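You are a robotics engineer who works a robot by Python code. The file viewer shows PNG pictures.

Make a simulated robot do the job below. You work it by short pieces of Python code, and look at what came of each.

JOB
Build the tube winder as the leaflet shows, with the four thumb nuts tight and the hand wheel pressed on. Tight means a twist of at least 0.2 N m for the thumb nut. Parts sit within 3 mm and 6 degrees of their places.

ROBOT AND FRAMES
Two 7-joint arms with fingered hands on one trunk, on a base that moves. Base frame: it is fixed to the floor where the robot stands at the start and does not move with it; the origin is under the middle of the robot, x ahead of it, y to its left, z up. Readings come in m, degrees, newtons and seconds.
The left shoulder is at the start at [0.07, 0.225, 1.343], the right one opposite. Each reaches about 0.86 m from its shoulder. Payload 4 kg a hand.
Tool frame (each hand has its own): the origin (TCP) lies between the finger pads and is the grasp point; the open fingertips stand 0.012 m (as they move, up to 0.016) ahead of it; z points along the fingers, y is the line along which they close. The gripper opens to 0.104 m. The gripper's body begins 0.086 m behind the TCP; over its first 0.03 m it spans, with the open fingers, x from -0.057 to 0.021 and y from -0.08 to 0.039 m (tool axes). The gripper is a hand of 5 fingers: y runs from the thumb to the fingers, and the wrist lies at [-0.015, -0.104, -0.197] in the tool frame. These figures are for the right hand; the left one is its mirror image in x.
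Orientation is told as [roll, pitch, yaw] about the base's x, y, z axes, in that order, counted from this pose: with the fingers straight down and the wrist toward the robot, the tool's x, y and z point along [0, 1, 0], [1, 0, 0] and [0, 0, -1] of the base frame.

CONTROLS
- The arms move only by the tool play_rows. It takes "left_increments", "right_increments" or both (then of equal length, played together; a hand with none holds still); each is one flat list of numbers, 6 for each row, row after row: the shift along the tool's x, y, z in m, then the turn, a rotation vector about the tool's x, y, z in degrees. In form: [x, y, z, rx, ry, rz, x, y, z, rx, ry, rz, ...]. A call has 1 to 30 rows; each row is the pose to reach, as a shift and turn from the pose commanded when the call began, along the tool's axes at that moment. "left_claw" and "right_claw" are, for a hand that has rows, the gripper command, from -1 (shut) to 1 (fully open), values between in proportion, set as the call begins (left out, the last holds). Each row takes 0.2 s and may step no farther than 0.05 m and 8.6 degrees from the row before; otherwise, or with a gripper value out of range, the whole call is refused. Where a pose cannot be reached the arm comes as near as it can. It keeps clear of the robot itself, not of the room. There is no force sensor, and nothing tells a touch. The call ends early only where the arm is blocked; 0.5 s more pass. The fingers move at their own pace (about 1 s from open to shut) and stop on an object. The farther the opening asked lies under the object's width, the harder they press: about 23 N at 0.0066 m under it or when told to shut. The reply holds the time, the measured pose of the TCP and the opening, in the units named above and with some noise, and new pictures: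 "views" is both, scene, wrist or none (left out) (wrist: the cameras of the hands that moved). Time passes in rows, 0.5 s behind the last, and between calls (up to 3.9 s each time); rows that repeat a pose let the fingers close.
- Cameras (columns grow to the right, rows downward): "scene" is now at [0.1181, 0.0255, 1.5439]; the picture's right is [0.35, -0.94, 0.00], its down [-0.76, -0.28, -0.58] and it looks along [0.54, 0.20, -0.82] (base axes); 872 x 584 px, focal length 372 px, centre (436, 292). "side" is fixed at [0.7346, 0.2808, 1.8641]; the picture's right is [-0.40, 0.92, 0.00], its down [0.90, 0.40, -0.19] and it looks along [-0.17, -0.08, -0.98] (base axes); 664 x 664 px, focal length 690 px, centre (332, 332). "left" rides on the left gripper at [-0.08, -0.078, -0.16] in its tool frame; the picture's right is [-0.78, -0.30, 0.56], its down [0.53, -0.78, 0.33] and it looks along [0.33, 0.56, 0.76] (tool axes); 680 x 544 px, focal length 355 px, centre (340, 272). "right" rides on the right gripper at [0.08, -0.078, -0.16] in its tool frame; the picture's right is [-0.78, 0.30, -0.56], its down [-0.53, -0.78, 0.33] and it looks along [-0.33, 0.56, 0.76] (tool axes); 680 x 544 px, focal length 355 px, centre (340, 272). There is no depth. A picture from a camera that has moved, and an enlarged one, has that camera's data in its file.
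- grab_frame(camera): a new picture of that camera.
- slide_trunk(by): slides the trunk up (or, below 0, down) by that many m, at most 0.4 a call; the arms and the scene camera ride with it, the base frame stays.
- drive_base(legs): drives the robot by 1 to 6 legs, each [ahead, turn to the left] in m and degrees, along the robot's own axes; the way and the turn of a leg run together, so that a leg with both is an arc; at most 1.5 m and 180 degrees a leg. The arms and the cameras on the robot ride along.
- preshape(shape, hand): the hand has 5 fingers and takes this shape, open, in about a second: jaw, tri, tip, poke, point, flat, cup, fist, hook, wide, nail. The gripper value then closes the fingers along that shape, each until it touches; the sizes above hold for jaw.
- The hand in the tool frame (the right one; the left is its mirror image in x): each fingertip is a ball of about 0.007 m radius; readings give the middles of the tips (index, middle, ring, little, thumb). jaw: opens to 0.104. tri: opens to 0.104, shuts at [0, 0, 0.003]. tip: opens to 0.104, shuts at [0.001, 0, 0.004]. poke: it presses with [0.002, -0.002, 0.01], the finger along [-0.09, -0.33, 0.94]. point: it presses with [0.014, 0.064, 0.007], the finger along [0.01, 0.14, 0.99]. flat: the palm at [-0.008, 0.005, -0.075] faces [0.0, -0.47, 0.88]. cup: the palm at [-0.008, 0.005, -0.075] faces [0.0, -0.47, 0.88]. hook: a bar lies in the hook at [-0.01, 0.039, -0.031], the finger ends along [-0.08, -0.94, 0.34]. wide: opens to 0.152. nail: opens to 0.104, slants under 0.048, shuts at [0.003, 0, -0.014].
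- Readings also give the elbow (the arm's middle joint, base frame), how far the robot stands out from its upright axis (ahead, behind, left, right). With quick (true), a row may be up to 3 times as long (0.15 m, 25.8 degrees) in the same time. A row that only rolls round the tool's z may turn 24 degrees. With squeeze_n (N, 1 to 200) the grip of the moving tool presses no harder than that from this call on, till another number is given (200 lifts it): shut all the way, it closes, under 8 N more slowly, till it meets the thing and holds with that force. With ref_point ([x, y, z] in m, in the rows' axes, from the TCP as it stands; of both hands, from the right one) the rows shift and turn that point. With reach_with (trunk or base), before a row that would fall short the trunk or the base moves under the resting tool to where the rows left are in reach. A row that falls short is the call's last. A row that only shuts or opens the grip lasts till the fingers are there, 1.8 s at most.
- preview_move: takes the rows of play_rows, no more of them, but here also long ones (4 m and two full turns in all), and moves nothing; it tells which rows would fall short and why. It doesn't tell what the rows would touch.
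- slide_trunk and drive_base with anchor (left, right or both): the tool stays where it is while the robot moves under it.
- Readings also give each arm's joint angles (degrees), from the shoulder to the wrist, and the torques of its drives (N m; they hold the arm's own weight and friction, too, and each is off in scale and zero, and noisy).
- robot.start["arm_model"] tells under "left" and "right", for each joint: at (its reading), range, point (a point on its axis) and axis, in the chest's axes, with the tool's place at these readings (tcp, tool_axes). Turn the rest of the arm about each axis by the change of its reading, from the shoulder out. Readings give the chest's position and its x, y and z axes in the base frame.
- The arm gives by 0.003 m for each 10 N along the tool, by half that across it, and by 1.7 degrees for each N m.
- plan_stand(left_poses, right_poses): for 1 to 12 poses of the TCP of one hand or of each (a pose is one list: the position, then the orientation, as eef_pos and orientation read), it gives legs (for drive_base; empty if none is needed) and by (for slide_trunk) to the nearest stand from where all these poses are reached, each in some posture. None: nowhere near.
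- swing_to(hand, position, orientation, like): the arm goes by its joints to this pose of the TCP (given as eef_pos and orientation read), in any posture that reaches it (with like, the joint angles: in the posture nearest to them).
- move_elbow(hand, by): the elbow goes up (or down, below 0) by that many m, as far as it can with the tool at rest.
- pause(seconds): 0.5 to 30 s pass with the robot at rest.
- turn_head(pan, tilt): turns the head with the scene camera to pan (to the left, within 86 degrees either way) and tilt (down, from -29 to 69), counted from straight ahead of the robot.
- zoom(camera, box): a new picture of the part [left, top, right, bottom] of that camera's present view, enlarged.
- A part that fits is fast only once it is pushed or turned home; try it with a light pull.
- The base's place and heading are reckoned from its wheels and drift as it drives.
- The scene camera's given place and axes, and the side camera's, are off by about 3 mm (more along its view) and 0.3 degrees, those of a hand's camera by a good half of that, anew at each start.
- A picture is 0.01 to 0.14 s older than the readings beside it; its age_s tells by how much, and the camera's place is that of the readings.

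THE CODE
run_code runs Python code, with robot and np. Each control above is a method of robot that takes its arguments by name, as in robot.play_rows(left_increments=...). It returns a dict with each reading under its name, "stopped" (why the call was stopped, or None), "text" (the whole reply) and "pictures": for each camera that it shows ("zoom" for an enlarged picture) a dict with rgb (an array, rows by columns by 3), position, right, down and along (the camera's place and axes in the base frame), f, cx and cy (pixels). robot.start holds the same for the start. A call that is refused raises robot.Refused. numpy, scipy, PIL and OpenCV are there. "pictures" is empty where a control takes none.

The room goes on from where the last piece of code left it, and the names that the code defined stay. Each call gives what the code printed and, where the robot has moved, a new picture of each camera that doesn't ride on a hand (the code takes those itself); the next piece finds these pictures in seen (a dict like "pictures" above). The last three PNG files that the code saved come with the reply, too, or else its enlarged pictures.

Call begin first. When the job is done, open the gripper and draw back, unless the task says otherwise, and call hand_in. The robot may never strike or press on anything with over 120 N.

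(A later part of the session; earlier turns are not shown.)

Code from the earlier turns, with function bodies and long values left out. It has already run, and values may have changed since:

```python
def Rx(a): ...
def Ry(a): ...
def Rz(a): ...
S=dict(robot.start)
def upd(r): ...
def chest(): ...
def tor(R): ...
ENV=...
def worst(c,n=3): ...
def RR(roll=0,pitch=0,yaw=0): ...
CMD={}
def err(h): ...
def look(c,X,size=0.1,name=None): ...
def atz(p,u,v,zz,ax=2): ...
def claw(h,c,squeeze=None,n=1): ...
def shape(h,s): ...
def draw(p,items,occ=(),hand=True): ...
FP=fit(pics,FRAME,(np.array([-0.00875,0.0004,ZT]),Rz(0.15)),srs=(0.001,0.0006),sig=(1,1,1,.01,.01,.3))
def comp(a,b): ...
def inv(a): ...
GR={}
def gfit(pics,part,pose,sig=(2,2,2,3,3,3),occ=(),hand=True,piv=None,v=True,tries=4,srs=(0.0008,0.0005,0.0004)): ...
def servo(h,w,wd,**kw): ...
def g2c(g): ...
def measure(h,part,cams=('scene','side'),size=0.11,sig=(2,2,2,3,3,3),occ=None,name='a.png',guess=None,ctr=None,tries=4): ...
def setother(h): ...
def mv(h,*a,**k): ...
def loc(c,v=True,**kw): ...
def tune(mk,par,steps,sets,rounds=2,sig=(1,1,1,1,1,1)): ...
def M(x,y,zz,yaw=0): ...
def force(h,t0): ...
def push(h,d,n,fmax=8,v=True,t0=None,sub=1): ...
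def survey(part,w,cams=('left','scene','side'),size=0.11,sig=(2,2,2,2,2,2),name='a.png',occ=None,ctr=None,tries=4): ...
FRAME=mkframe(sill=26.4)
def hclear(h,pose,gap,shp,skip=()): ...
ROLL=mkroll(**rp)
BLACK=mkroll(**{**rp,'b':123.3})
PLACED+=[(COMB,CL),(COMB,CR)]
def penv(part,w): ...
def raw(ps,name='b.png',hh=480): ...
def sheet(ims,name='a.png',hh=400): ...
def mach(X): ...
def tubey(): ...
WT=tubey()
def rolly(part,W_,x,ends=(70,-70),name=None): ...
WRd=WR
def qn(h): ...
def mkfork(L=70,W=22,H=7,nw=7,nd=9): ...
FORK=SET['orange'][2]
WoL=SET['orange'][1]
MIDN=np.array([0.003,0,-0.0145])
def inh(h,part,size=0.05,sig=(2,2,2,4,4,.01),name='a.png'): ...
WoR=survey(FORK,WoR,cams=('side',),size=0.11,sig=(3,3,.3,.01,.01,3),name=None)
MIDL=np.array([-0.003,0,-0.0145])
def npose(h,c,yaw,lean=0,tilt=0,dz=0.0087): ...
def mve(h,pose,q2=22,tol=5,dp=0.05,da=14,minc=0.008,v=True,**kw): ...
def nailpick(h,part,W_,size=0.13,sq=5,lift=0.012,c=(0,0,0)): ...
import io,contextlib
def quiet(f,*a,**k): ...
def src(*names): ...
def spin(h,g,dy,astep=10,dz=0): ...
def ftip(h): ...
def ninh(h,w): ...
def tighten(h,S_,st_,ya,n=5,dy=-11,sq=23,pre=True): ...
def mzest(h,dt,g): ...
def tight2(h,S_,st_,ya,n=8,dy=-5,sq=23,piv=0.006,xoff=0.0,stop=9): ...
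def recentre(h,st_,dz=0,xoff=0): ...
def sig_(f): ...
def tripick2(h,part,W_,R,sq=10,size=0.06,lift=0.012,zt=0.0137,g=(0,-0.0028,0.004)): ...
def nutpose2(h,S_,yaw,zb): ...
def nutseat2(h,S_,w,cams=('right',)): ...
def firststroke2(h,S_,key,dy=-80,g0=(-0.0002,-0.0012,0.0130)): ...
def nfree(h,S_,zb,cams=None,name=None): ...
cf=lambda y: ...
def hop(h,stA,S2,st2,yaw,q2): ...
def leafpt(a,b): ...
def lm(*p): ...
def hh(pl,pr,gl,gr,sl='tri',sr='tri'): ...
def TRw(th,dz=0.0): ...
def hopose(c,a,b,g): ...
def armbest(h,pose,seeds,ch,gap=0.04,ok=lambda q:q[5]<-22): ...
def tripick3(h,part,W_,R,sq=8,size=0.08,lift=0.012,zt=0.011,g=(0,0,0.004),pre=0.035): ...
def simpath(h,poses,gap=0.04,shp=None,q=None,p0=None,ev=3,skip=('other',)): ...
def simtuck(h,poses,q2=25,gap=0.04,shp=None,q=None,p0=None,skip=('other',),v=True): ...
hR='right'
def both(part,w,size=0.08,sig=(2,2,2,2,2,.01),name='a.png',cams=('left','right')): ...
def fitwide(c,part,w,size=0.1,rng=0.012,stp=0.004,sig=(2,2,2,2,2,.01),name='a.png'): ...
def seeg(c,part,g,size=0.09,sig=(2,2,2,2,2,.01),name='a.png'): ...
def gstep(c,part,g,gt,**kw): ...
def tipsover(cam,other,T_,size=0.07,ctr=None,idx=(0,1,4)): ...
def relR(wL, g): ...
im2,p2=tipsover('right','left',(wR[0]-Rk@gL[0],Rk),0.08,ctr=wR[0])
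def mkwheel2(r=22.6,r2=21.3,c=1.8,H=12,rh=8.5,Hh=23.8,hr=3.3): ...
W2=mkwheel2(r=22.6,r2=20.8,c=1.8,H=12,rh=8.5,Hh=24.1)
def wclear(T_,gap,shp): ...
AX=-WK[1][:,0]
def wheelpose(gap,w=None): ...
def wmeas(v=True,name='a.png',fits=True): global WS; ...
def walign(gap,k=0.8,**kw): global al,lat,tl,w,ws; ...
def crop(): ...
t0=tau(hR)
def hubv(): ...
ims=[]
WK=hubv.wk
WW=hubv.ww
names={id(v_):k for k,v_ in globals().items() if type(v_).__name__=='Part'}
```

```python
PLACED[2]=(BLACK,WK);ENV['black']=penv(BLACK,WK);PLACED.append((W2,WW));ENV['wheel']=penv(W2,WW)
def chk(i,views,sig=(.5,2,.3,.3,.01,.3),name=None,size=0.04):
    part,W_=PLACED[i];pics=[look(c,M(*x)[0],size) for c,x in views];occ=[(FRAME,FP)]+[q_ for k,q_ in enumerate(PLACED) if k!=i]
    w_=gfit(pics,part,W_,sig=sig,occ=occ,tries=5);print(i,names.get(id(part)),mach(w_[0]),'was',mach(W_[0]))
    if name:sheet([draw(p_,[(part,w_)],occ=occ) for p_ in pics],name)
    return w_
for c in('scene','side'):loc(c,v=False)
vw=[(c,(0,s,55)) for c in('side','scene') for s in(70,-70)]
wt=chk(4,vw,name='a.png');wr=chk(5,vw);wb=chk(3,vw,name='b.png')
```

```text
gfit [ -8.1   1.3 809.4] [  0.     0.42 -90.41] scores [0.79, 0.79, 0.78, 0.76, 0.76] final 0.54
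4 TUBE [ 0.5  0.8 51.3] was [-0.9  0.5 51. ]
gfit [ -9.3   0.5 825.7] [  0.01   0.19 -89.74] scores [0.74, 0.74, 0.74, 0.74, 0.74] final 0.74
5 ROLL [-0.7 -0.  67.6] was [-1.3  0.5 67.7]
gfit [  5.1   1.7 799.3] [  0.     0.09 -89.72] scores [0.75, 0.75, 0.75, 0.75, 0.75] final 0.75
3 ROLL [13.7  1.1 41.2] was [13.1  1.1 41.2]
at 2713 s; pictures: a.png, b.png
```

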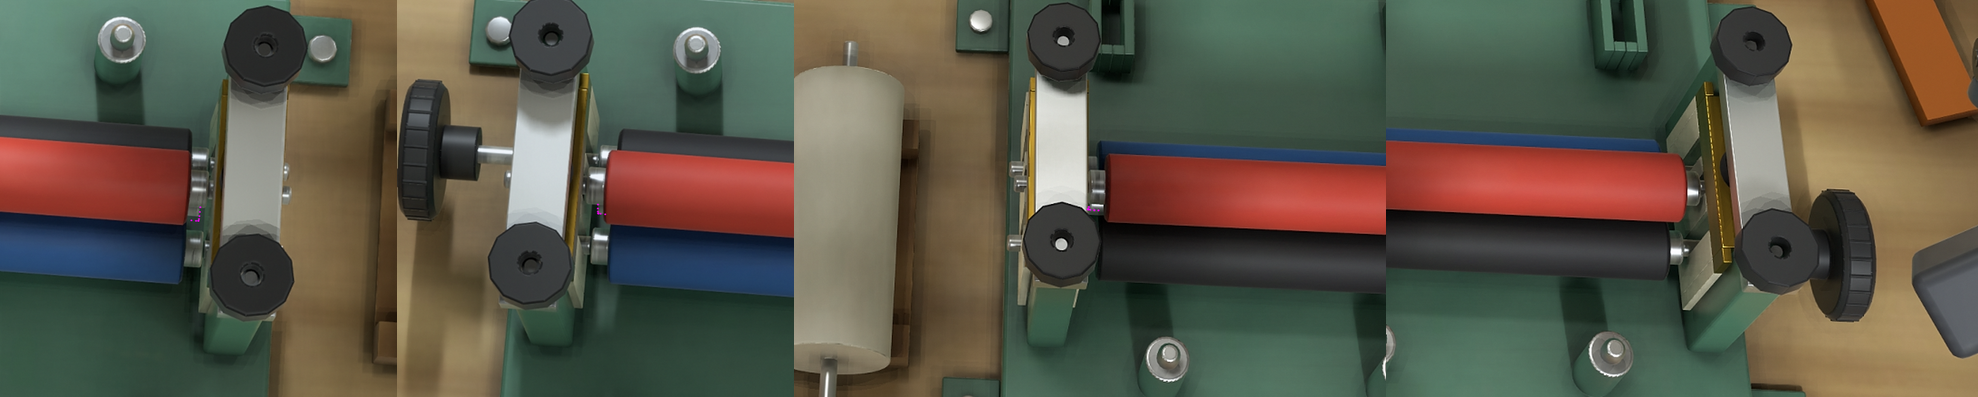

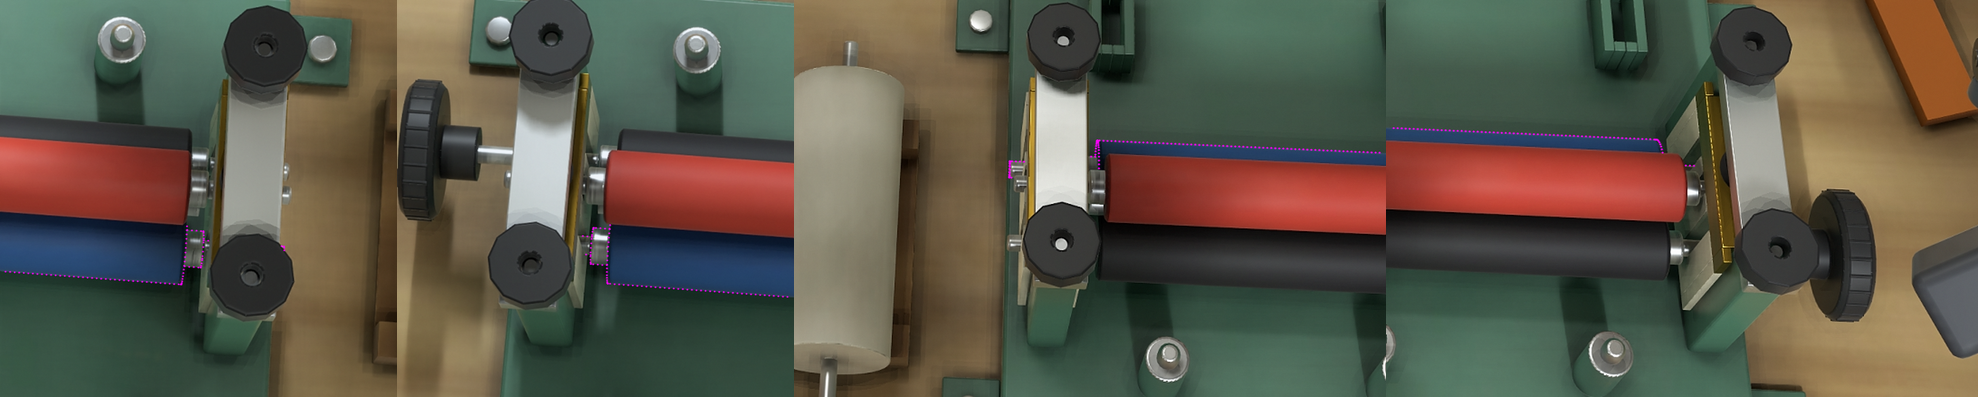

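```python
print(MIDN,MIDL,FORK.X.min(0),FORK.X.max(0),CMD['left'][0],qn('left').round())
def Tgive(h,xc):
    return npose(h,[xc,0,0],90 if h=='left' else -90,dz=0.0075)
def Ttake(sy,back=0.0,xb=0.0177,lean=0):
    z_=np.array([-1.,0,0]);y_=np.array([0,0,sy*1.]);R=np.c_[np.cross(y_,z_),y_,z_]@Ry(lean);return np.array([xb,0,0.0036])-R@[0,0,0.0035+back],R
print(Tgive('left',0)[1][:,0])
for xc in(0,-0.006,-0.012):
  for sy in(1,-1):
    print(xc,sy,[hh(Tgive('left',xc),Ttake(sy,bk),gl,gr,'nail','tip') for bk,gl,gr in((0,0.022,0.006),(0,0.022,0.022),(0,0.036,0.006),(0.02,0.022,0.022))])
```

```text
[ 0.003   0.     -0.0145] [-0.003   0.     -0.0145] [-0.0327 -0.0115  0.    ] [0.0327 0.0115 0.0088] [0.0605 0.1654 0.9981] [ 12.  41. -48. 121.  31. -42. 135.]
[-1.  0.  0.]
0 1 [(0.0106, 19, 26), (0.0135, 19, 26), (0.0155, 19, 26), (0.0294, 19, 26)]
0 -1 [(0.0128, 26, 26), (0.0157, 31, 19), (0.0173, 26, 26), (0.0309, 26, 19)]
-0.006 1 [(0.0153, 19, 26), (0.0178, 19, 26), (0.0195, 19, 26), (0.0348, 19, 26)]
-0.006 -1 [(0.017, 26, 26), (0.0198, 26, 19), (0.021, 26, 26), (0.0361, 26, 19)]
-0.012 1 [(0.0204, 19, 26), (0.0226, 19, 26), (0.0241, 19, 26), (0.0403, 19, 26)]
-0.012 -1 [(0.0217, 26, 26), (0.0243, 26, 19), (0.0252, 26, 26), (0.0415, 26, 19)]
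at 2713 s; pictures: none, as the robot has not moved
```

```python
def fho(c,a,b,g,taker):
    "fork pose: the taker starts vertical at yaw +-90 (sy=1), then the pair is turned"
    s=1 if taker=='right' else -1;Rt=Rz(s*g)@Rx(s*b)@Ry(a)@RR(0,0,90*s);return np.array(c,float),Rt@Ttake(1)[1].T
SLg=[[15,28,-45,110,30,-55,30],[10,25,-40,115,60,-55,-40]];SRg=[[-10,22,15,115,50,-65,-40],[0,25,-10,120,20,-55,10]]
def hosearch(taker,cs):
    giver='left' if taker=='right' else 'right';res=[];ch=chest()
    for c in cs:
      for a in(0,-25):
        for b in(0,20,40,60):
          for g in(-45,-25,-5):
            Wf=fho(c,a,b,g,taker);pg=comp(Wf,Tgive(giver,-0.004));pt=comp(Wf,Ttake(1))
            hg=worst(hclear(giver,pg,0.024,'nail',('other',)),1)[0];ht=worst(hclear(taker,pt,0.024,'tip',('other',)),1)[0]
            if min(hg[0],ht[0])<0.03:continue
            P={giver:pg,taker:pt};br=armbest('right',P['right'],SRg,ch)
            if br[0]<55:continue
            bl=armbest('left',P['left'],SLg,ch);res.append((min(bl[0],br[0]),c,a,b,g,bl,br,hg[:2],ht[:2]))
    res.sort(key=lambda r:-r[0]);return res
for r in hosearch('right',([0.05,0.12,0.96],[0.05,0.05,0.96]))[:8]:print(r)
ch=chest();print('pick L',armbest('left',npose('left',WoL[0],21.3),SLg,ch),worst(hclear('left',npose('left',WoL[0],21.3),0.033,'nail',('other','table','orangeL')),2))
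print('pick R',armbest('right',npose('right',WoR[0],-74.5),[[10,20,-30,100,-30,-60,100],[-10,20,15,90,-60,-60,120]],ch),worst(hclear('right',npose('right',WoR[0],-74.5),0.033,'nail',('other','table','orangeR')),2))
for hn,s,yaw in(('right',-1,90),('left',1,-90)):
    P_=(M(82,s*59.5,78-15+3.5)[0],RR(0,0,yaw));print('socket',hn,armbest(hn,P_,SRg if hn=='right' else SLg,ch),worst(hclear(hn,P_,0.024,'tip',('other',)),3))
```

```text
(90, [0.05, 0.12, 0.96], 0, 20, -5, (90, [2, 25, -36, 101, 80, -28, 14], (0.064, 'torso', 'up3')), (90, [11, 22, -23, 111, 68, -71, -49], (0.063, 'torso', 'up3')), (0.0807, 'NutLB'), (0.0898, 'NutLB'))
(90, [0.05, 0.12, 0.96], 0, 40, -5, (90, [24, 38, -64, 111, 26, -29, 77], (0.103, 'torso', 'up3')), (90, [3, 22, -16, 103, 93, -64, -73], (0.06, 'torso', 'up3')), (0.0848, 'NutLB'), (0.0818, 'NutLB'))
(90, [0.05, 0.12, 0.96], 0, 60, -25, (90, [46, 37, -79, 110, 43, -40, 55], (0.114, 'torso', 'up3')), (90, [-11, 25, -20, 102, 129, -40, -110], (0.066, 'torso', 'up3')), (0.0898, 'NutLB'), (0.0668, 'NutRF'))
(90, [0.05, 0.12, 0.96], -25, 60, -5, (90, [39, 39, -77, 112, 28, -31, 56], (0.113, 'torso', 'up3')), (90, [-12, 25, -21, 102, 133, -40, -128], (0.061, 'NutRF', 'fore6')), (0.0865, 'NutLB'), (0.0595, 'NutRF'))
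(90, [0.05, 0.05, 0.96], 0, 40, -5, (90, [26, 27, -67, 107, 16, -35, 84], (0.079, 'torso', 'up3')), (90, [-1, 21, -2, 102, 96, -76, -77], (0.06, 'torso', 'up3')), (0.0632, 'NutLB'), (0.0939, 'NutLB'))
(90, [0.05, 0.05, 0.96], 0, 60, -25, (90, [46, 26, -81, 105, 36, -45, 63], (0.095, 'torso', 'up3')), (90, [-16, 25, -7, 101, 128, -52, -107], (0.069, 'torso', 'up3')), (0.0819, 'NutLB'), (0.0842, 'NutRF'))
(90, [0.05, 0.05, 0.96], 0, 60, -5, (90, [36, 23, -76, 111, 12, -60, 86], (0.079, 'torso', 'up3')), (90, [-1, 26, -9, 87, 125, -74, -100], (0.071, 'torso', 'up3')), (0.0823, 'NutLB'), (0.0867, 'NutLB'))
(90, [0.05, 0.05, 0.96], -25, 60, -5, (90, [40, 28, -79, 108, 20, -37, 63], (0.093, 'torso', 'up3')), (90, [-17, 25, -7, 101, 131, -52, -123], (0.068, 'torso', 'up3')), (0.0779, 'NutLB'), (0.0762, 'NutRF'))
pick L (90, [30, 23, -72, 77, -2, -63, 88], (0.074, 'oven', 'fore3')) [(0.0382, 'rails', 17), (0.0564, 'leaf', 11)]
pick R (67, [1, 16, -18, 84, -21, -85, 100], (0.037, 'NutRB', 'fore6')) [(0.0068, 'NutRB', 2), (0.0068, 'tray', 25)]
socket right (90, [7, 24, -11, 87, 61, -82, -79], (0.067, 'torso', 'up3')) [(0.0243, 'NutRB', 15), (0.0243, 'socks', 26), (0.0281, 'BarR', 18)]
socket left (90, [64, 9, -112, 70, 102, -28, -47], (0.081, 'torso', 'up3')) [(0.0238, 'socks', 26), (0.0246, 'NutLB', 15), (0.0282, 'BarL', 15)]
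at 2713 s; pictures: none, as the robot has not moved
```

```python
h='left';setother(h);Pp=npose(h,WoL[0]+WoL[1]@[-0.004,0,0],21.3)
path=[(np.array([0.09,0.24,0.97]),RR(0,0,15)),(Pp[0]+[0,0,0.07],Pp[1])]
mn,mj,q=simtuck(h,path,q2=24,gap=0.056,skip=(),v=False);print(mn,mj,q.round())
if mn>0.02:
    mve(h,path[0],q2=26,tol=4,da=12);shape(h,'nail');claw(h,g2c(0.033),squeeze=5,n=3);mve(h,path[1],q2=22,tol=4)
    WoL=survey(FORK,WoL,cams=('left','scene','side'),size=0.09,sig=(2,2,.3,.01,.01,3),occ=[])
```

```text
0.0495 17.687389447423598 [ 22.  24. -55.  92.  -4. -73.  73.]
left [0.0901 0.24   0.9701] [ 0. -0. 15.] q [ 31.  26. -58. 117.   6. -97.  69.] (0.083, 'torso', 'up3') [(0.1164, 'leaf', 26), (0.1422, 'oven', 43)] err [0.8 0.2 0.5]
left [0.1213 0.2854 0.8222] [ 0.   0.  21.3] q [ 18.  22. -50.  92.  -6. -73.  69.] (0.063, 'torso', 'up3') [(0.0633, 'orangeL', 26), (0.0712, 'table', 26)] err [-0.2 -0.4 -0.8]
gfit [123.7 278.7 758.5] [  0.     0.   -68.46] scores [0.58, 0.57, 0.57, 0.57] final 0.55
at 2729 s; pictures: scene, side, a.png
```

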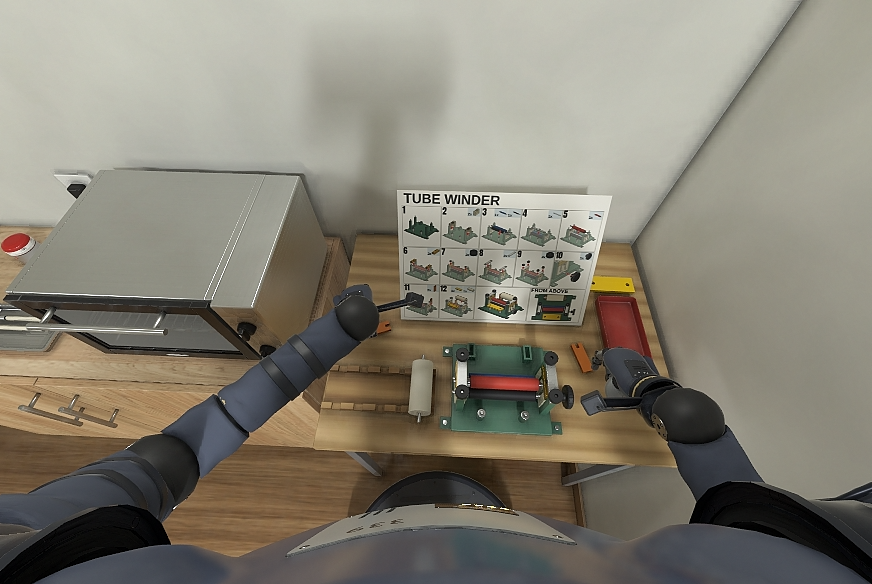

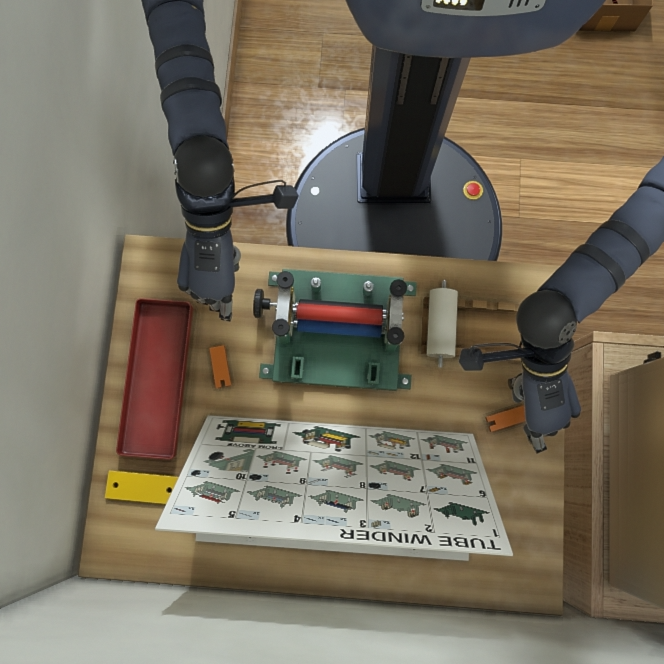

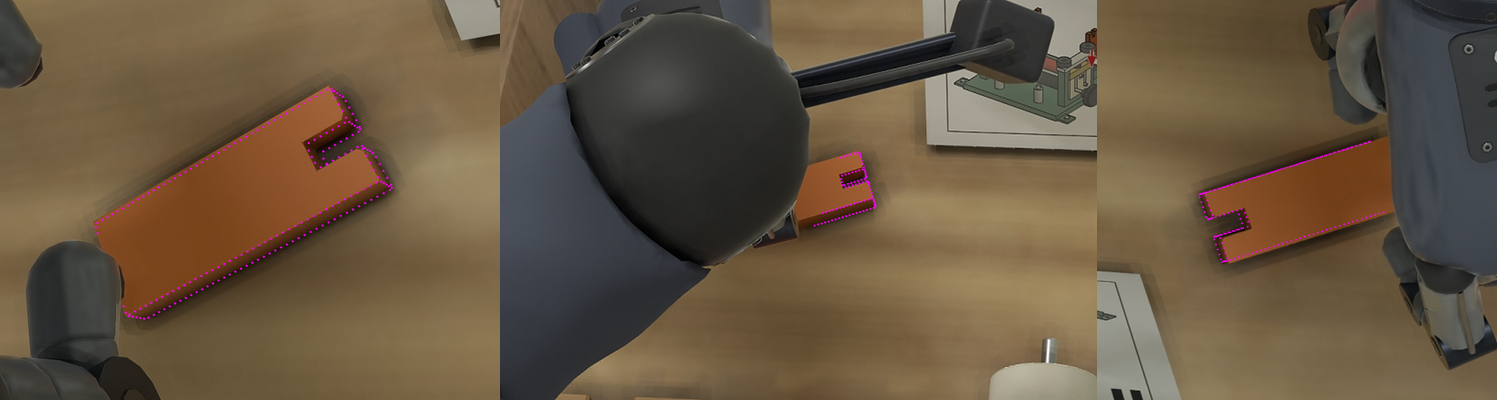

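```python
def gscore(pics,part,w,sig,occ=(),tries=1):
    buf=io.StringIO()
    with contextlib.redirect_stdout(buf):ww=gfit(pics,part,w,sig=sig,occ=list(occ),tries=tries)
    s=buf.getvalue();return float(s.split('scores [')[1].split(']')[0].split(',')[0]),ww
picsL=survey.pics
WoR=survey(FORK,WoR,cams=('right','scene','side'),size=0.09,sig=(2,2,.3,.01,.01,3),occ=[],name=None);picsR=survey.pics
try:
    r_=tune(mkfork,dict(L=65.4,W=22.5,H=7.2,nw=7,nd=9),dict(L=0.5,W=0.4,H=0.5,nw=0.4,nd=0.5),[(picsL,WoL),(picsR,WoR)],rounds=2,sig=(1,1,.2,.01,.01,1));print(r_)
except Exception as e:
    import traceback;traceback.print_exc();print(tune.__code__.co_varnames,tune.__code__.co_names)
```

```text
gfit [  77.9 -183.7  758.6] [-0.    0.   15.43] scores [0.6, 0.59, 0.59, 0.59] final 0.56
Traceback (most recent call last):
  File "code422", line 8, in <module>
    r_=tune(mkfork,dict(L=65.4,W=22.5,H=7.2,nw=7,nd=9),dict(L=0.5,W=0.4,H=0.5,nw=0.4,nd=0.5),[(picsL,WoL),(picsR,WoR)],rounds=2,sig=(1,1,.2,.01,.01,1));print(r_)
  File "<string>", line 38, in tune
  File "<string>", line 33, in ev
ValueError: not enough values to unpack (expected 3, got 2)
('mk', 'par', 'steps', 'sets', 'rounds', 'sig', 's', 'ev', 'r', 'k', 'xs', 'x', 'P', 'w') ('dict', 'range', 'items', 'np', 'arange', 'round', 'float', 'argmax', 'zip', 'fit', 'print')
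at 2729 s; pictures: 9478_zoom.png, 9480_zoom.png, 9482_zoom.png
```

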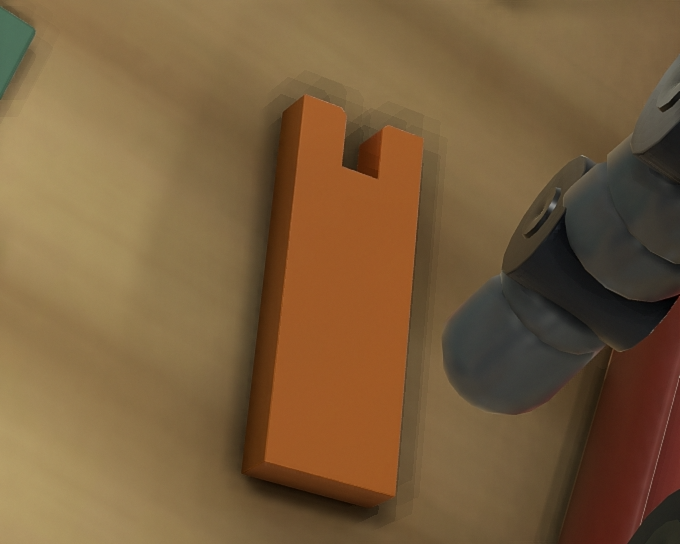

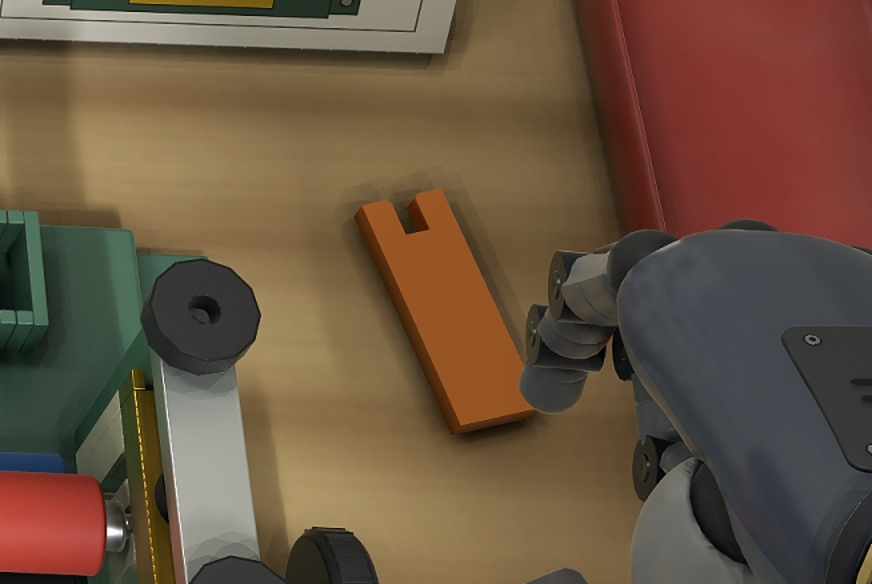

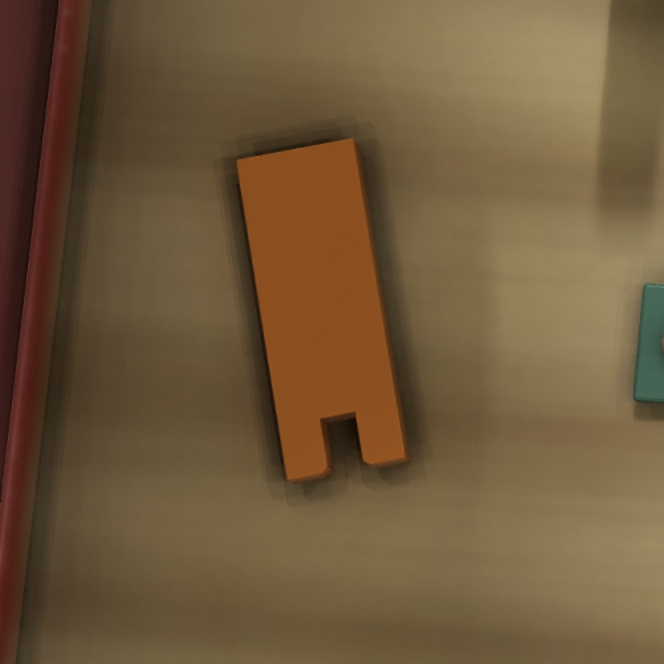

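```python
r_=tune(mkfork,dict(L=65.4,W=23.5,H=7.4,nw=7,nd=9),dict(L=0.4,W=0.3,H=0.4,nw=0.3,nd=0.4),[(picsL,WoL,[]),(picsR,WoR,[])],rounds=3,sig=(1,1,.2,.01,.01,1));print(r_ if isinstance(r_,dict) else r_[0])
par_=r_ if isinstance(r_,dict) else r_[0];F2=mkfork(**par_)
a_=gfit(picsL,F2,WoL,sig=(1,1,.3,.01,.01,1),occ=[]);b_=gfit(picsR,F2,WoR,sig=(1,1,.3,.01,.01,1),occ=[])
sheet([draw(picsL[0],[(F2,a_)]),draw(picsR[0],[(F2,b_)]),draw(picsR[2],[(F2,b_)])],'a.png',600)
```

```text
{'L': 65.4, 'W': 22.9, 'H': 8.2, 'nw': 7.6, 'nd': 9.8} 0.561
{'L': 65.4, 'W': 23.2, 'H': 8.6, 'nw': 7.45, 'nd': 10.2} 0.613
{'L': 65.27, 'W': 23.4, 'H': 8.47, 'nw': 7.35, 'nd': 10.47} 0.671
{'L': 65.27, 'W': 23.4, 'H': 8.47, 'nw': 7.35, 'nd': 10.47}
gfit [124.  278.7 758.9] [  0.     0.   -68.39] scores [0.72, 0.72, 0.72, 0.72] final 0.68
gfit [  78.2 -184.1  758. ] [ 0.    0.   15.33] scores [0.76, 0.75, 0.75, 0.75] final 0.76
at 2729 s; pictures: a.png
```

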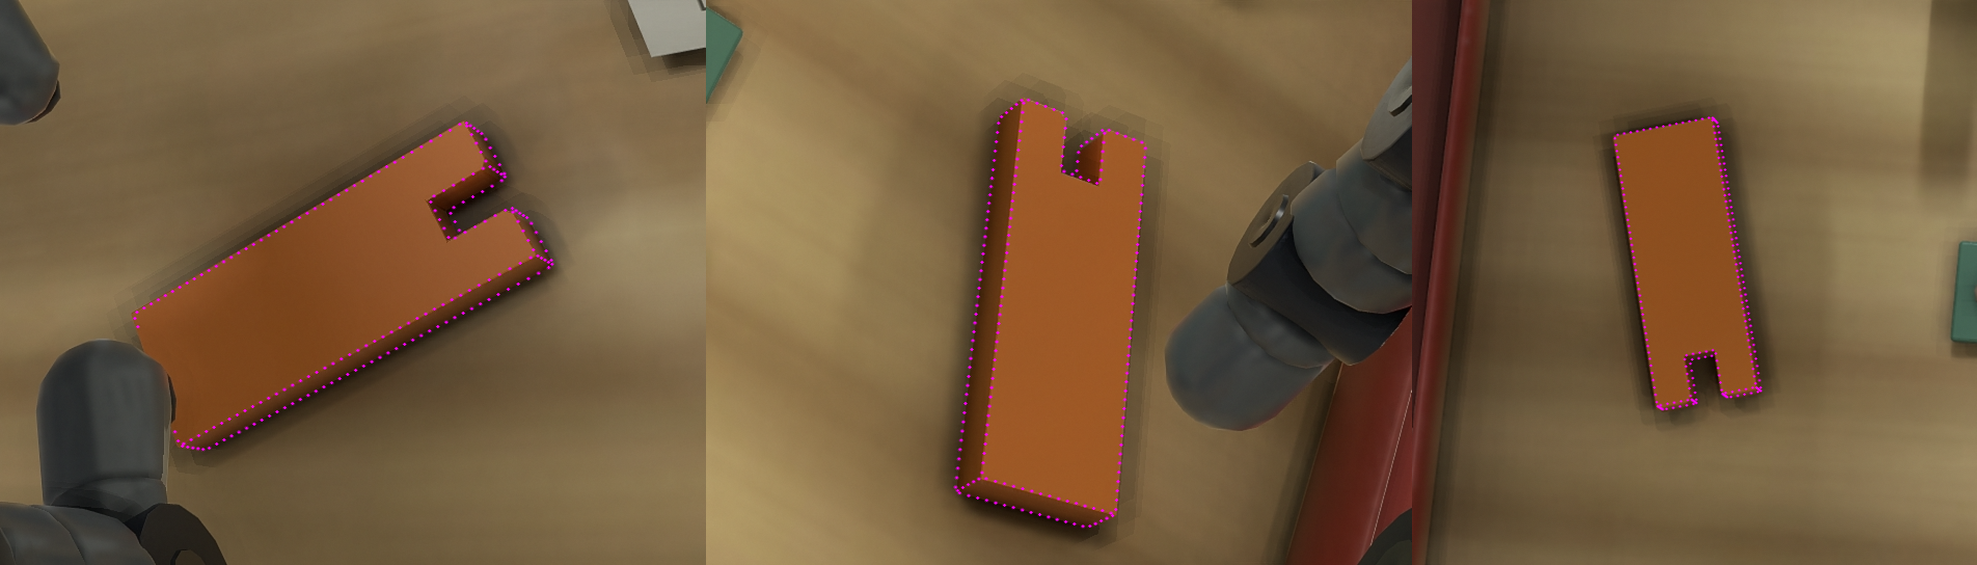

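```python
WoL,WoR=a_,b_
par_=tune(mkfork,par_,dict(L=0.3,W=0.3,H=0.3,nw=0.2,nd=0.3),[(picsL,WoL,[]),(picsR,WoR,[])],rounds=2,sig=(1,1,.2,.01,.01,1));par_=par_ if isinstance(par_,dict) else par_[0];F2=mkfork(**par_);FORK=F2
WoL=gfit(picsL,F2,WoL,sig=(1,1,.3,.01,.01,1),occ=[]);WoR=gfit(picsR,F2,WoR,sig=(1,1,.3,.01,.01,1),occ=[]);ENV['orangeL']=penv(F2,WoL);ENV['orangeR']=penv(F2,WoR)
Pp=npose(h,WoL[0]+WoL[1]@[-0.003,0,0],tor(WoL[1]@RR(0,0,0))[2]+90);print(tor(Pp[1]))
claw(h,g2c(0.035),squeeze=5,n=1);mv(h,Pp[0]+[0,0,0.02],Pp[1],step=0.012,minc=0.003,v=False)
w=nailpick(h,F2,WoL,size=0.1,c=(-0.003,0,0))
```

```text
{'L': 65.27, 'W': 23.7, 'H': 8.47, 'nw': 7.35, 'nd': 10.77} 0.721
{'L': 65.42, 'W': 23.7, 'H': 8.32, 'nw': 7.55, 'nd': 11.07} 0.731
gfit [124.1 278.8 759. ] [  0.     0.   -68.53] scores [0.77, 0.77, 0.77, 0.77] final 0.76
gfit [  78.4 -184.2  757.8] [ 0.    0.   15.46] scores [0.78, 0.78, 0.78, 0.78] final 0.78
[ 0.      0.     21.4694]
gfit [124.4 278.7 759. ] [  0.04   0.13 -68.53] scores [0.75, 0.75, 0.75, 0.75, 0.75, 0.75] final 0.75
true-cmd [-0.2  0.3 -0.2]
mid-part [-2.2  4.1 28. ] tool [  4.8  -0.6 -28. ] [ 0.4  0.6 -0.1]
gfit [124.5 279.1 758.8] [  0.09   0.1  -68.53] scores [0.61, 0.61, 0.61, 0.61, 0.61, 0.61] final 0.61
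true-cmd [-0.4 -0.1  0.4]
mid-part [-1.4  2.4 14.1] tool [  2.8  -0.4 -14.1] [ 0.7  0.  -0.6]
1.8 [-0.0, 0.0, 0.0] [-0.9, -0.1, 0.7]
3.6 [-0.3, 0.5, 0.9] [0.5, -1.8, -0.4]
5.5 [-0.5, 1.2, 1.9] [-0.4, 0.6, 0.9]
7.3 [-2.0, 1.6, 4.7] [-1.1, -0.7, 2.2]
contact at (np.float64(7.3), [-2.0, 1.6, 4.7], [-1.1, -0.7, 2.2])
gfit [124.4 278.  758.6] [  0.12   0.19 -68.53] scores [0.6, 0.6, 0.6, 0.59, 0.59, 0.59] final 0.59
true-cmd [0.6 0.1 1.7]
mid-part [-0.4  2.6  8.6] tool [ 2.6  0.5 -8.6] [-1.1 -0.7  2.2]
gap 0.0203 [[-0.0027, 0.0172, -0.0141], [-0.0022, -0.0185, -0.0155]] [-0.3 -0.   1.3]
gfit [122.3 278.8 758.6] [ -0.     0.   -69.14] scores [0.7, 0.7, 0.7, 0.7, 0.69, 0.69] final 0.7
true-cmd [ 0.8 -0.1  1.8]
gfit [125.1 278.4 768.7] [ -0.13  -0.11 -68.92] scores [0.73, 0.73, 0.73, 0.73, 0.73] final 0.71
inh [-3.9 -0.8 -4.2] axis [ 0.005 -0.    -1.   ] moved [0.2 0.4 1. ] [-0.  -0.1  0.4] gap 0.02
at 2737 s; pictures: scene, side, a.png
```

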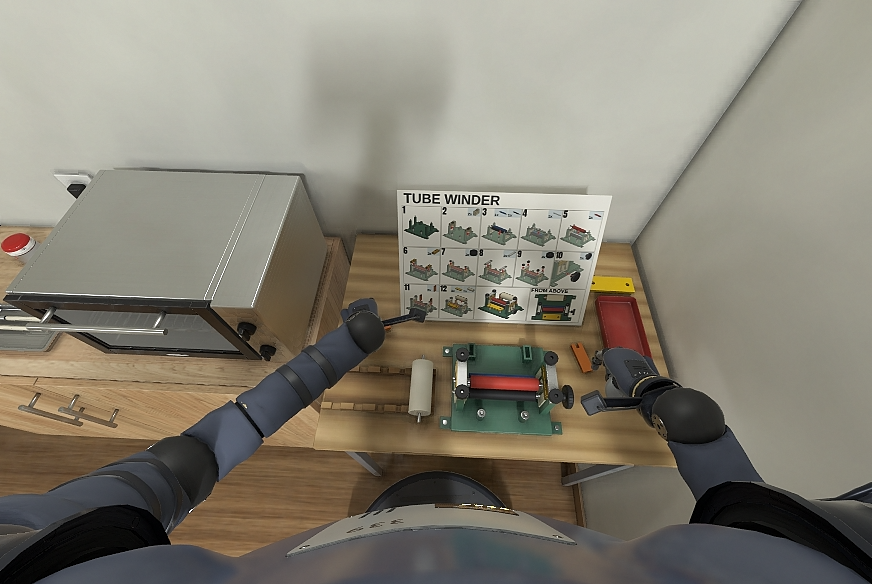

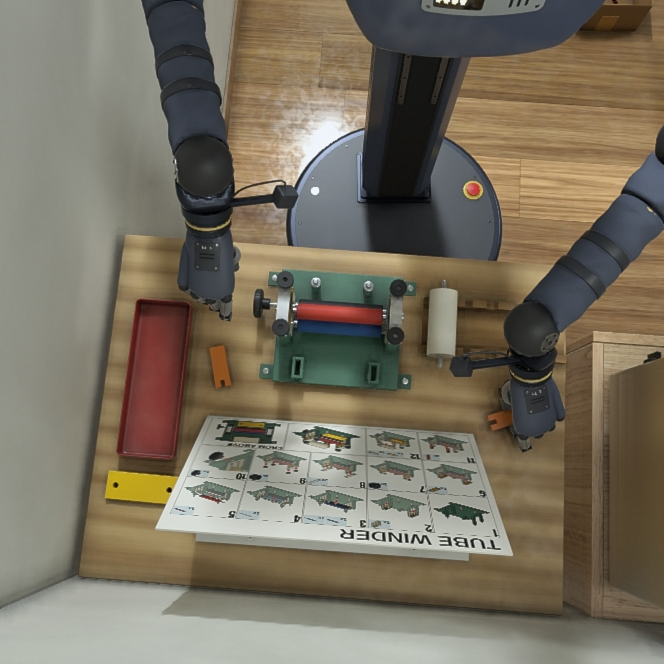

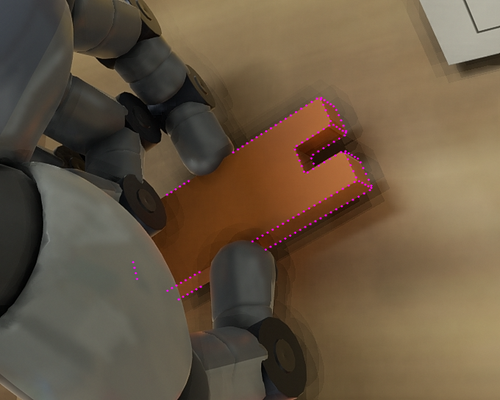

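```python
for i in range(3):
    upd(robot.pause(seconds=4));w=inh(h,F2,size=0.08,sig=(1,1,1,2,2,2));print(ftip(h)[0],ftip(h)[2])
```

```text
gfit [125.4 278.6 768.2] [  0.17  -0.36 -69.05] scores [0.72, 0.72, 0.72, 0.72, 0.72] final 0.72
inh [-3.8 -0.5 -3.7] axis [ 0.01  -0.005 -1.   ] moved [0.1 0.3 0.5] [-0.3 -0.3  0.1] gap 0.02
[-2.7, 17.2, -14.1] [-2.2, -18.5, -15.5]
gfit [125.5 278.8 767.9] [  0.4   -0.47 -69.09] scores [0.72, 0.72, 0.72, 0.71, 0.71] final 0.7
inh [-3.7 -0.4 -3.4] axis [ 0.011 -0.009 -1.   ] moved [0.1 0.2 0.3] [-0.2 -0.1  0. ] gap 0.02
[-2.7, 17.2, -14.1] [-2.2, -18.5, -15.5]
gfit [125.3 278.4 767.6] [  1.95  -0.55 -67.5 ] scores [0.72, 0.72, 0.72, 0.72, 0.72] final 0.71
inh [-4.  -0.6 -3.1] axis [ 0.012 -0.036 -0.999] moved [-0.3 -0.3  0.3] [-1.5 -0.1 -1.6] gap 0.0194
[-2.6, 15.6, -12.8] [-3.4, -19.6, -14.3]
at 2749 s; pictures: scene, side, a.png
```

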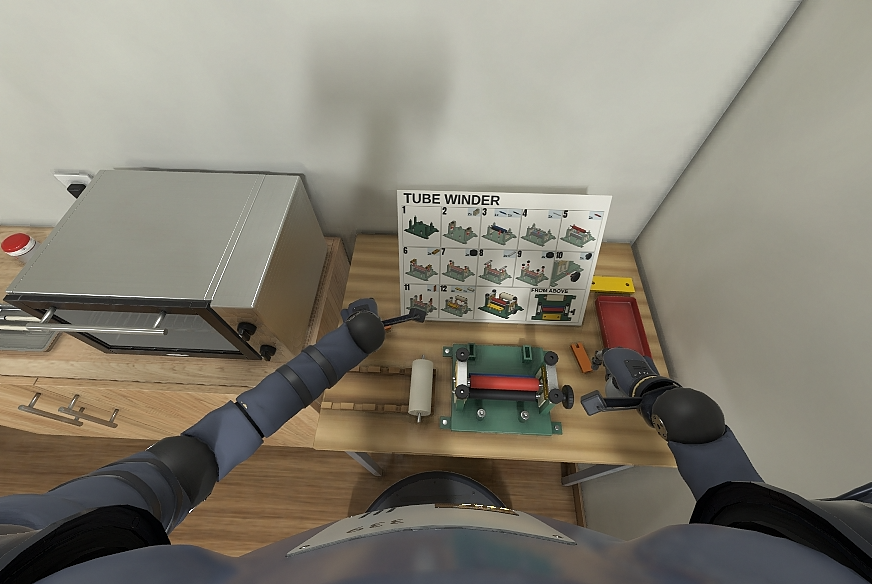

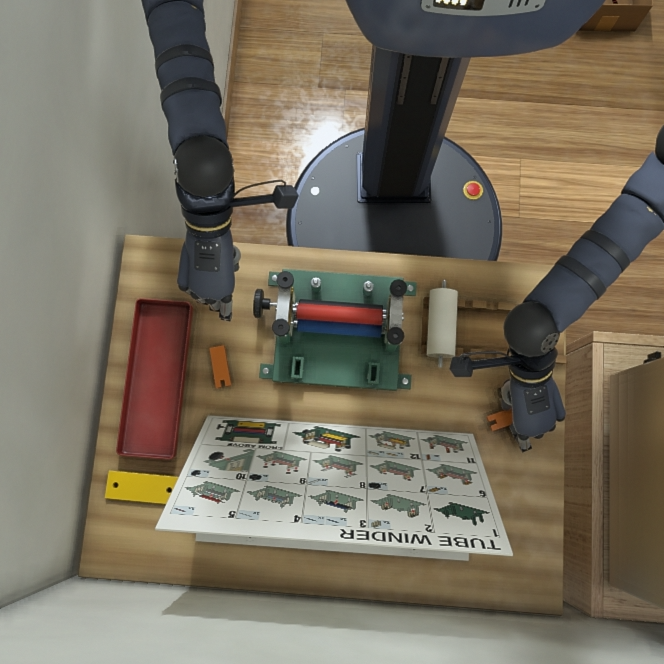

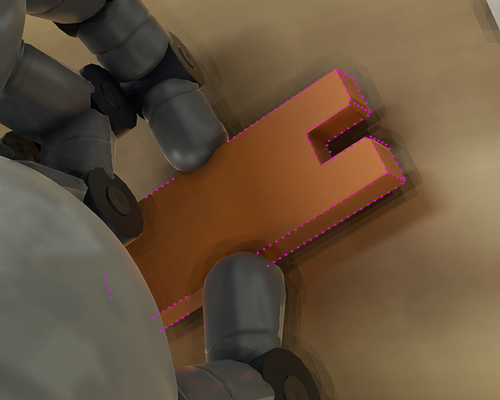

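```python
dz=w[0][2]-WoL[0][2];push(h,[0,0,-dz-0.001],3,fmax=4,v=False);claw(h,g2c(0.035),n=2);mv(h,d=[0,0,0.05],free=False,check=False,v=False,step=0.012)
WoL=survey(F2,(np.r_[w[0][:2],WoL[0][2]],WoL[1]),cams=('left','side'),size=0.09,sig=(2,2,.3,.01,.01,3),occ=[],name=None)
X_=np.array([[u_,v_,z_] for u_ in np.arange(-0.1,0.08,0.002) for v_ in (0.28,) for z_ in np.arange(0.76,0.8,0.002)]);ins=X_[ENV['rails'](X_)<0];print(sorted(set(ins[:,0].round(3))),ins[:,2].max())
ps=[look('scene',np.array([-0.015,0.27,0.775]),0.17),look('side',np.array([-0.015,0.27,0.775]),0.17)];raw(ps,'a.png',700);prk=ps
```

```text
gfit [122.5 278.2 759.3] [ -0.     0.   -67.01] scores [0.74, 0.74, 0.74, 0.74] final 0.73
[np.float64(-0.064), np.float64(-0.062), np.float64(-0.06), np.float64(-0.058), np.float64(-0.056), np.float64(-0.054), np.float64(-0.052), np.float64(-0.05), np.float64(0.018), np.float64(0.02), np.float64(0.022), np.float64(0.024), np.float64(0.026), np.float64(0.028), np.float64(0.03), np.float64(0.032)] 0.778
at 2754 s; pictures: scene, side, a.png
```

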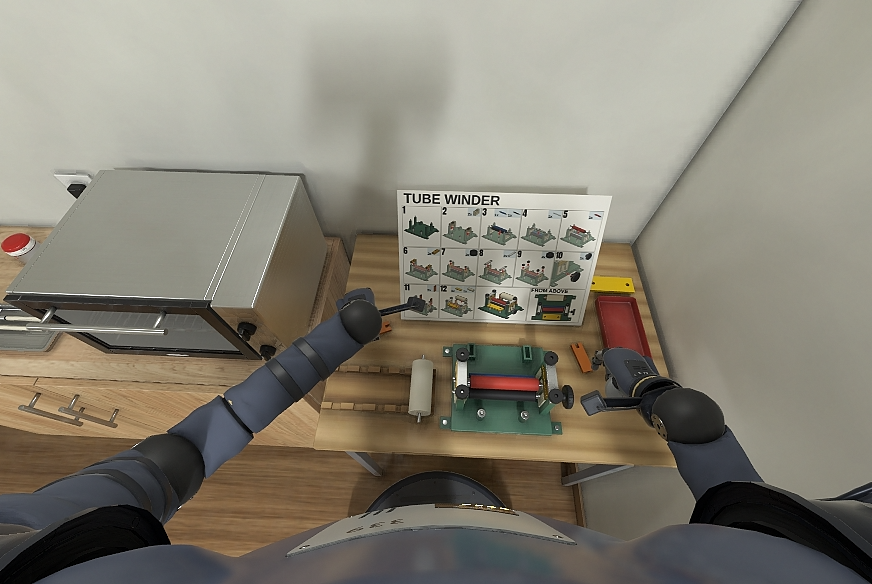

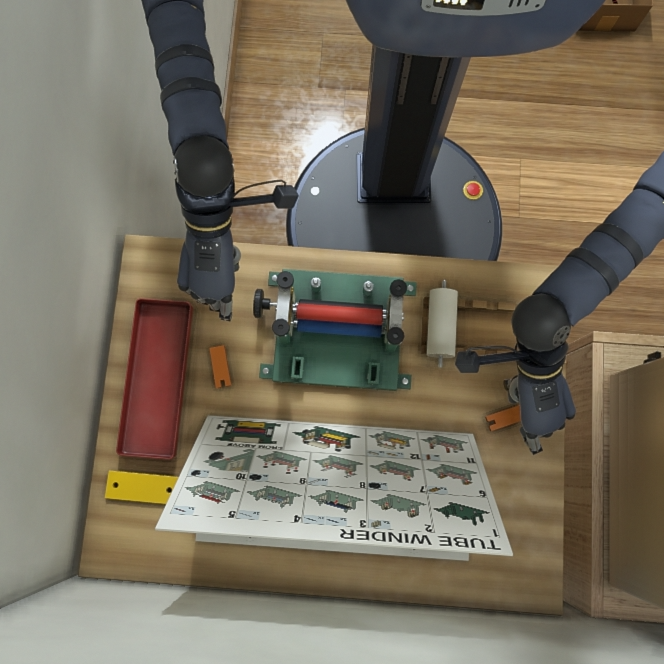

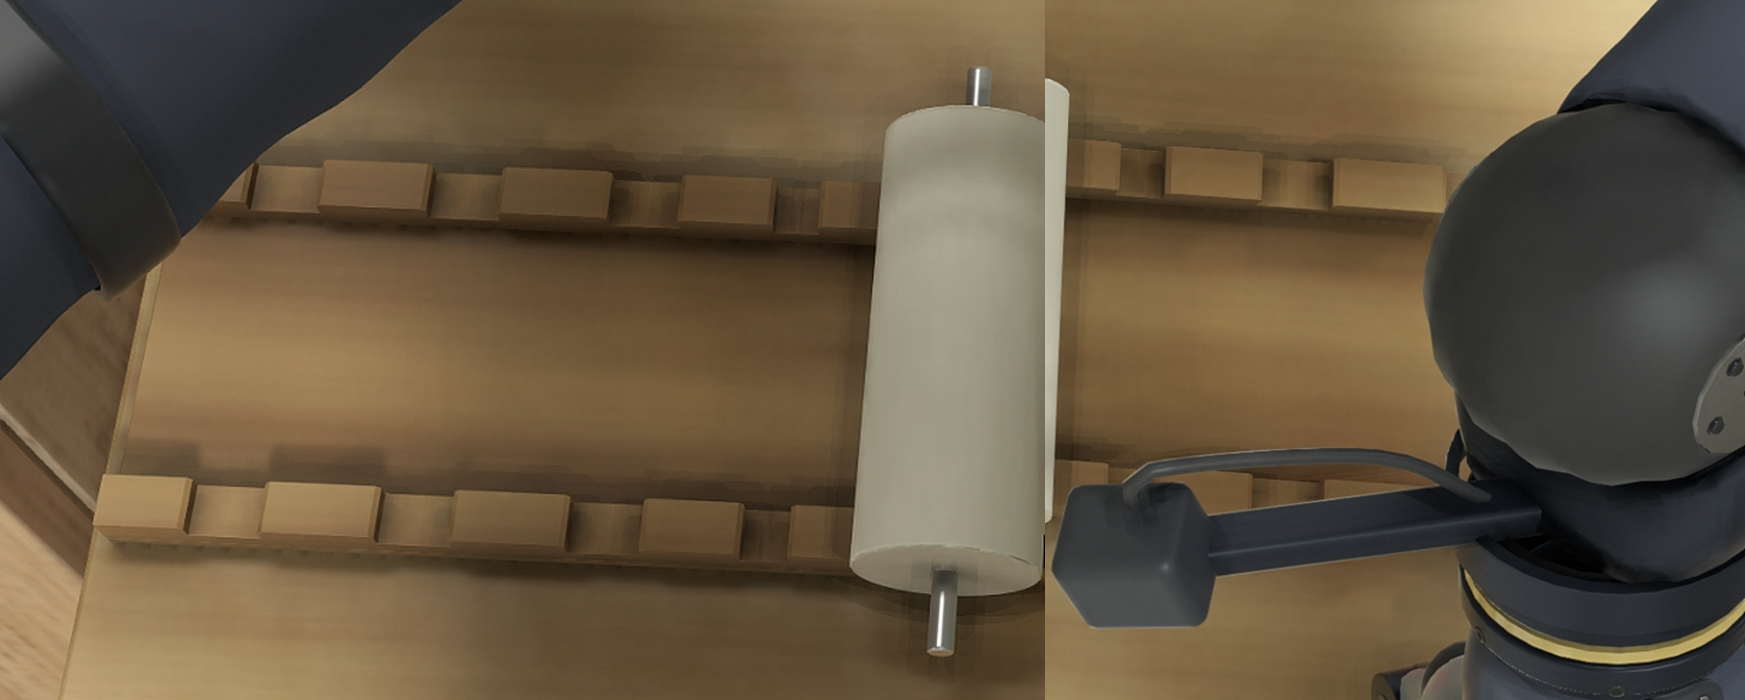

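```python
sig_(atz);p_=prk[0];k_=p_['rgb'].shape[0]/700
for nm_,pts in(('A',[(323,160),(432,163),(429,207),(319,203)]),('B',[(503,168),(612,171),(610,214),(499,210)]),('fB',[(456,490),(571,494),(566,540),(453,536)])):
    print(nm_,[np.round(atz(p_,(a*k_,b*k_),0.778),4).tolist() for a,b in pts])
p2=prk[1];k2=p2['rgb'].shape[0]/700
print('side',[np.round(atz(p2,((a-1045)*k2,b*k2),0.778),4).tolist() for a,b in [(1335,159),(1445,166),(1443,213),(1333,206)]])
print('side',[np.round(atz(p2,((a-1045)*k2,b*k2),0.776),4).tolist() for a,b in [(1335,159),(1445,166),(1443,213),(1333,206)]],[np.round(atz(p_,(a*k_,b*k_),0.776),4).tolist() for a,b in [(456,490),(571,494),(566,540),(453,536)]])
```

```text
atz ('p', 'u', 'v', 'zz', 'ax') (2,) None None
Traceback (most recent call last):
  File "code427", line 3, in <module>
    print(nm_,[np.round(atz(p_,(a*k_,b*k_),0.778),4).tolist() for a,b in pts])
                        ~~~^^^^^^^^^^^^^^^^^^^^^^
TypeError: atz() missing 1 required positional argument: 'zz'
at 2754 s; pictures: none, as the robot has not moved
```

```python
for nm_,pts in(('A',[(323,160),(432,163),(429,207),(319,203)]),('B',[(503,168),(612,171),(610,214),(499,210)])):
    print(nm_,[np.round(atz(p_,a*k_,b*k_,0.778),4).tolist() for a,b in pts])
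p2=prk[1];k2=p2['rgb'].shape[0]/700
for zz in(0.774,0.778):
    print(zz,'side',np.mean([atz(p2,(a-1045)*k2,b*k2,zz) for a,b in [(1335,159),(1445,166),(1443,213),(1333,206)]],0).round(4),'scene',np.mean([atz(p_,a*k_,b*k_,zz) for a,b in [(456,490),(571,494),(566,540),(453,536)]],0).round(4))
```

```text
A [[0.029, 0.3261, 0.778], [0.0295, 0.2989, 0.778], [0.0182, 0.2979, 0.778], [0.0179, 0.3252, 0.778]]
B [[0.0291, 0.2811, 0.778], [0.0297, 0.254, 0.778], [0.0186, 0.253, 0.778], [0.0183, 0.2805, 0.778]]
0.774 side [-0.0555  0.2677  0.774 ] scene [-0.0543  0.2673  0.774 ]
0.778 side [-0.0545  0.2667  0.778 ] scene [-0.0553  0.2665  0.778 ]
at 2754 s; pictures: none, as the robot has not moved
```

```python
WRail=(np.array([0.0243,0.2895,0.7765]),Rz(-90))
Pp=npose(h,WoL[0]+WoL[1]@[-0.001,0,0],tor(WoL[1]@RR(0,0,0))[2]+90)
setother(h);print(simtuck(h,[(np.array([0.024,0.29,0.80]),RR(0,0,0))],q2=22,v=False))
mv(h,Pp[0]+[0,0,0.02],Pp[1],step=0.012,minc=0.003,v=False)
w=quiet(nailpick,h,F2,WoL,size=0.1,c=(-0.001,0,0),lift=0.014);print(GR[h][0]*1000,S['left_finger_gap'])
ENV.pop('orangeL')
mv(h,d=[0,0,0.02],free=False,check=False,v=False,step=0.008)
P_=comp((WRail[0]+[0,0,0.012],WRail[1]),inv(GR[h]));mv(h,*P_,free=False,check=False,v=False,step=0.015,astep=4)
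w=measure(h,F2,cams=(),size=0.1,sig=(1,1,1,2,2,2),occ=[]);print((w[0]-WRail[0])*1000,GR[h][0]*1000)
servo(h,w,(WRail[0]+[0,0,0.003],WRail[1]),v=False);push(h,[0,0,-0.006],4,fmax=3)
claw(h,g2c(0.036),n=2);WoL=survey(F2,WRail,cams=('left','scene'),size=0.09,sig=(1.5,1.5,1,1,1,2),occ=[]);print(qn(h).round())
```

```text
(0.0312, 38.56600577347069, array([ -6.8349,  22.6059, -32.0221, 105.434 ,  -6.2421, -56.0359,  37.2126]))
[-3.6123 -1.2587 -4.3416] 0.0187
gfit [ 25.5 289.1 788.9] [  0.08  -0.36 -90.14] scores [0.74, 0.74, 0.74, 0.74] final 0.73
[ 1.1882 -0.416  12.444 ] [-3.4675 -0.9107 -3.693 ]
1.5 [-0.0, 0.0, 0.0] [-1.3, -1.3, 0.6]
3.0 [0.1, 0.4, -0.7] [-0.3, -0.5, -0.1]
4.5 [-0.8, 0.7, -0.2] [-0.6, -1.0, 0.9]
6.0 [0.4, 0.1, -1.0] [-0.4, -0.7, -0.0]
gfit [ 22.3 288.6 775.7] [  0.07  -0.18 -89.75] scores [0.73, 0.73, 0.73, 0.73] final 0.72
[  8.  35. -58.  99.  -8. -53.  64.]
at 2769 s; pictures: scene, side, a.png
```

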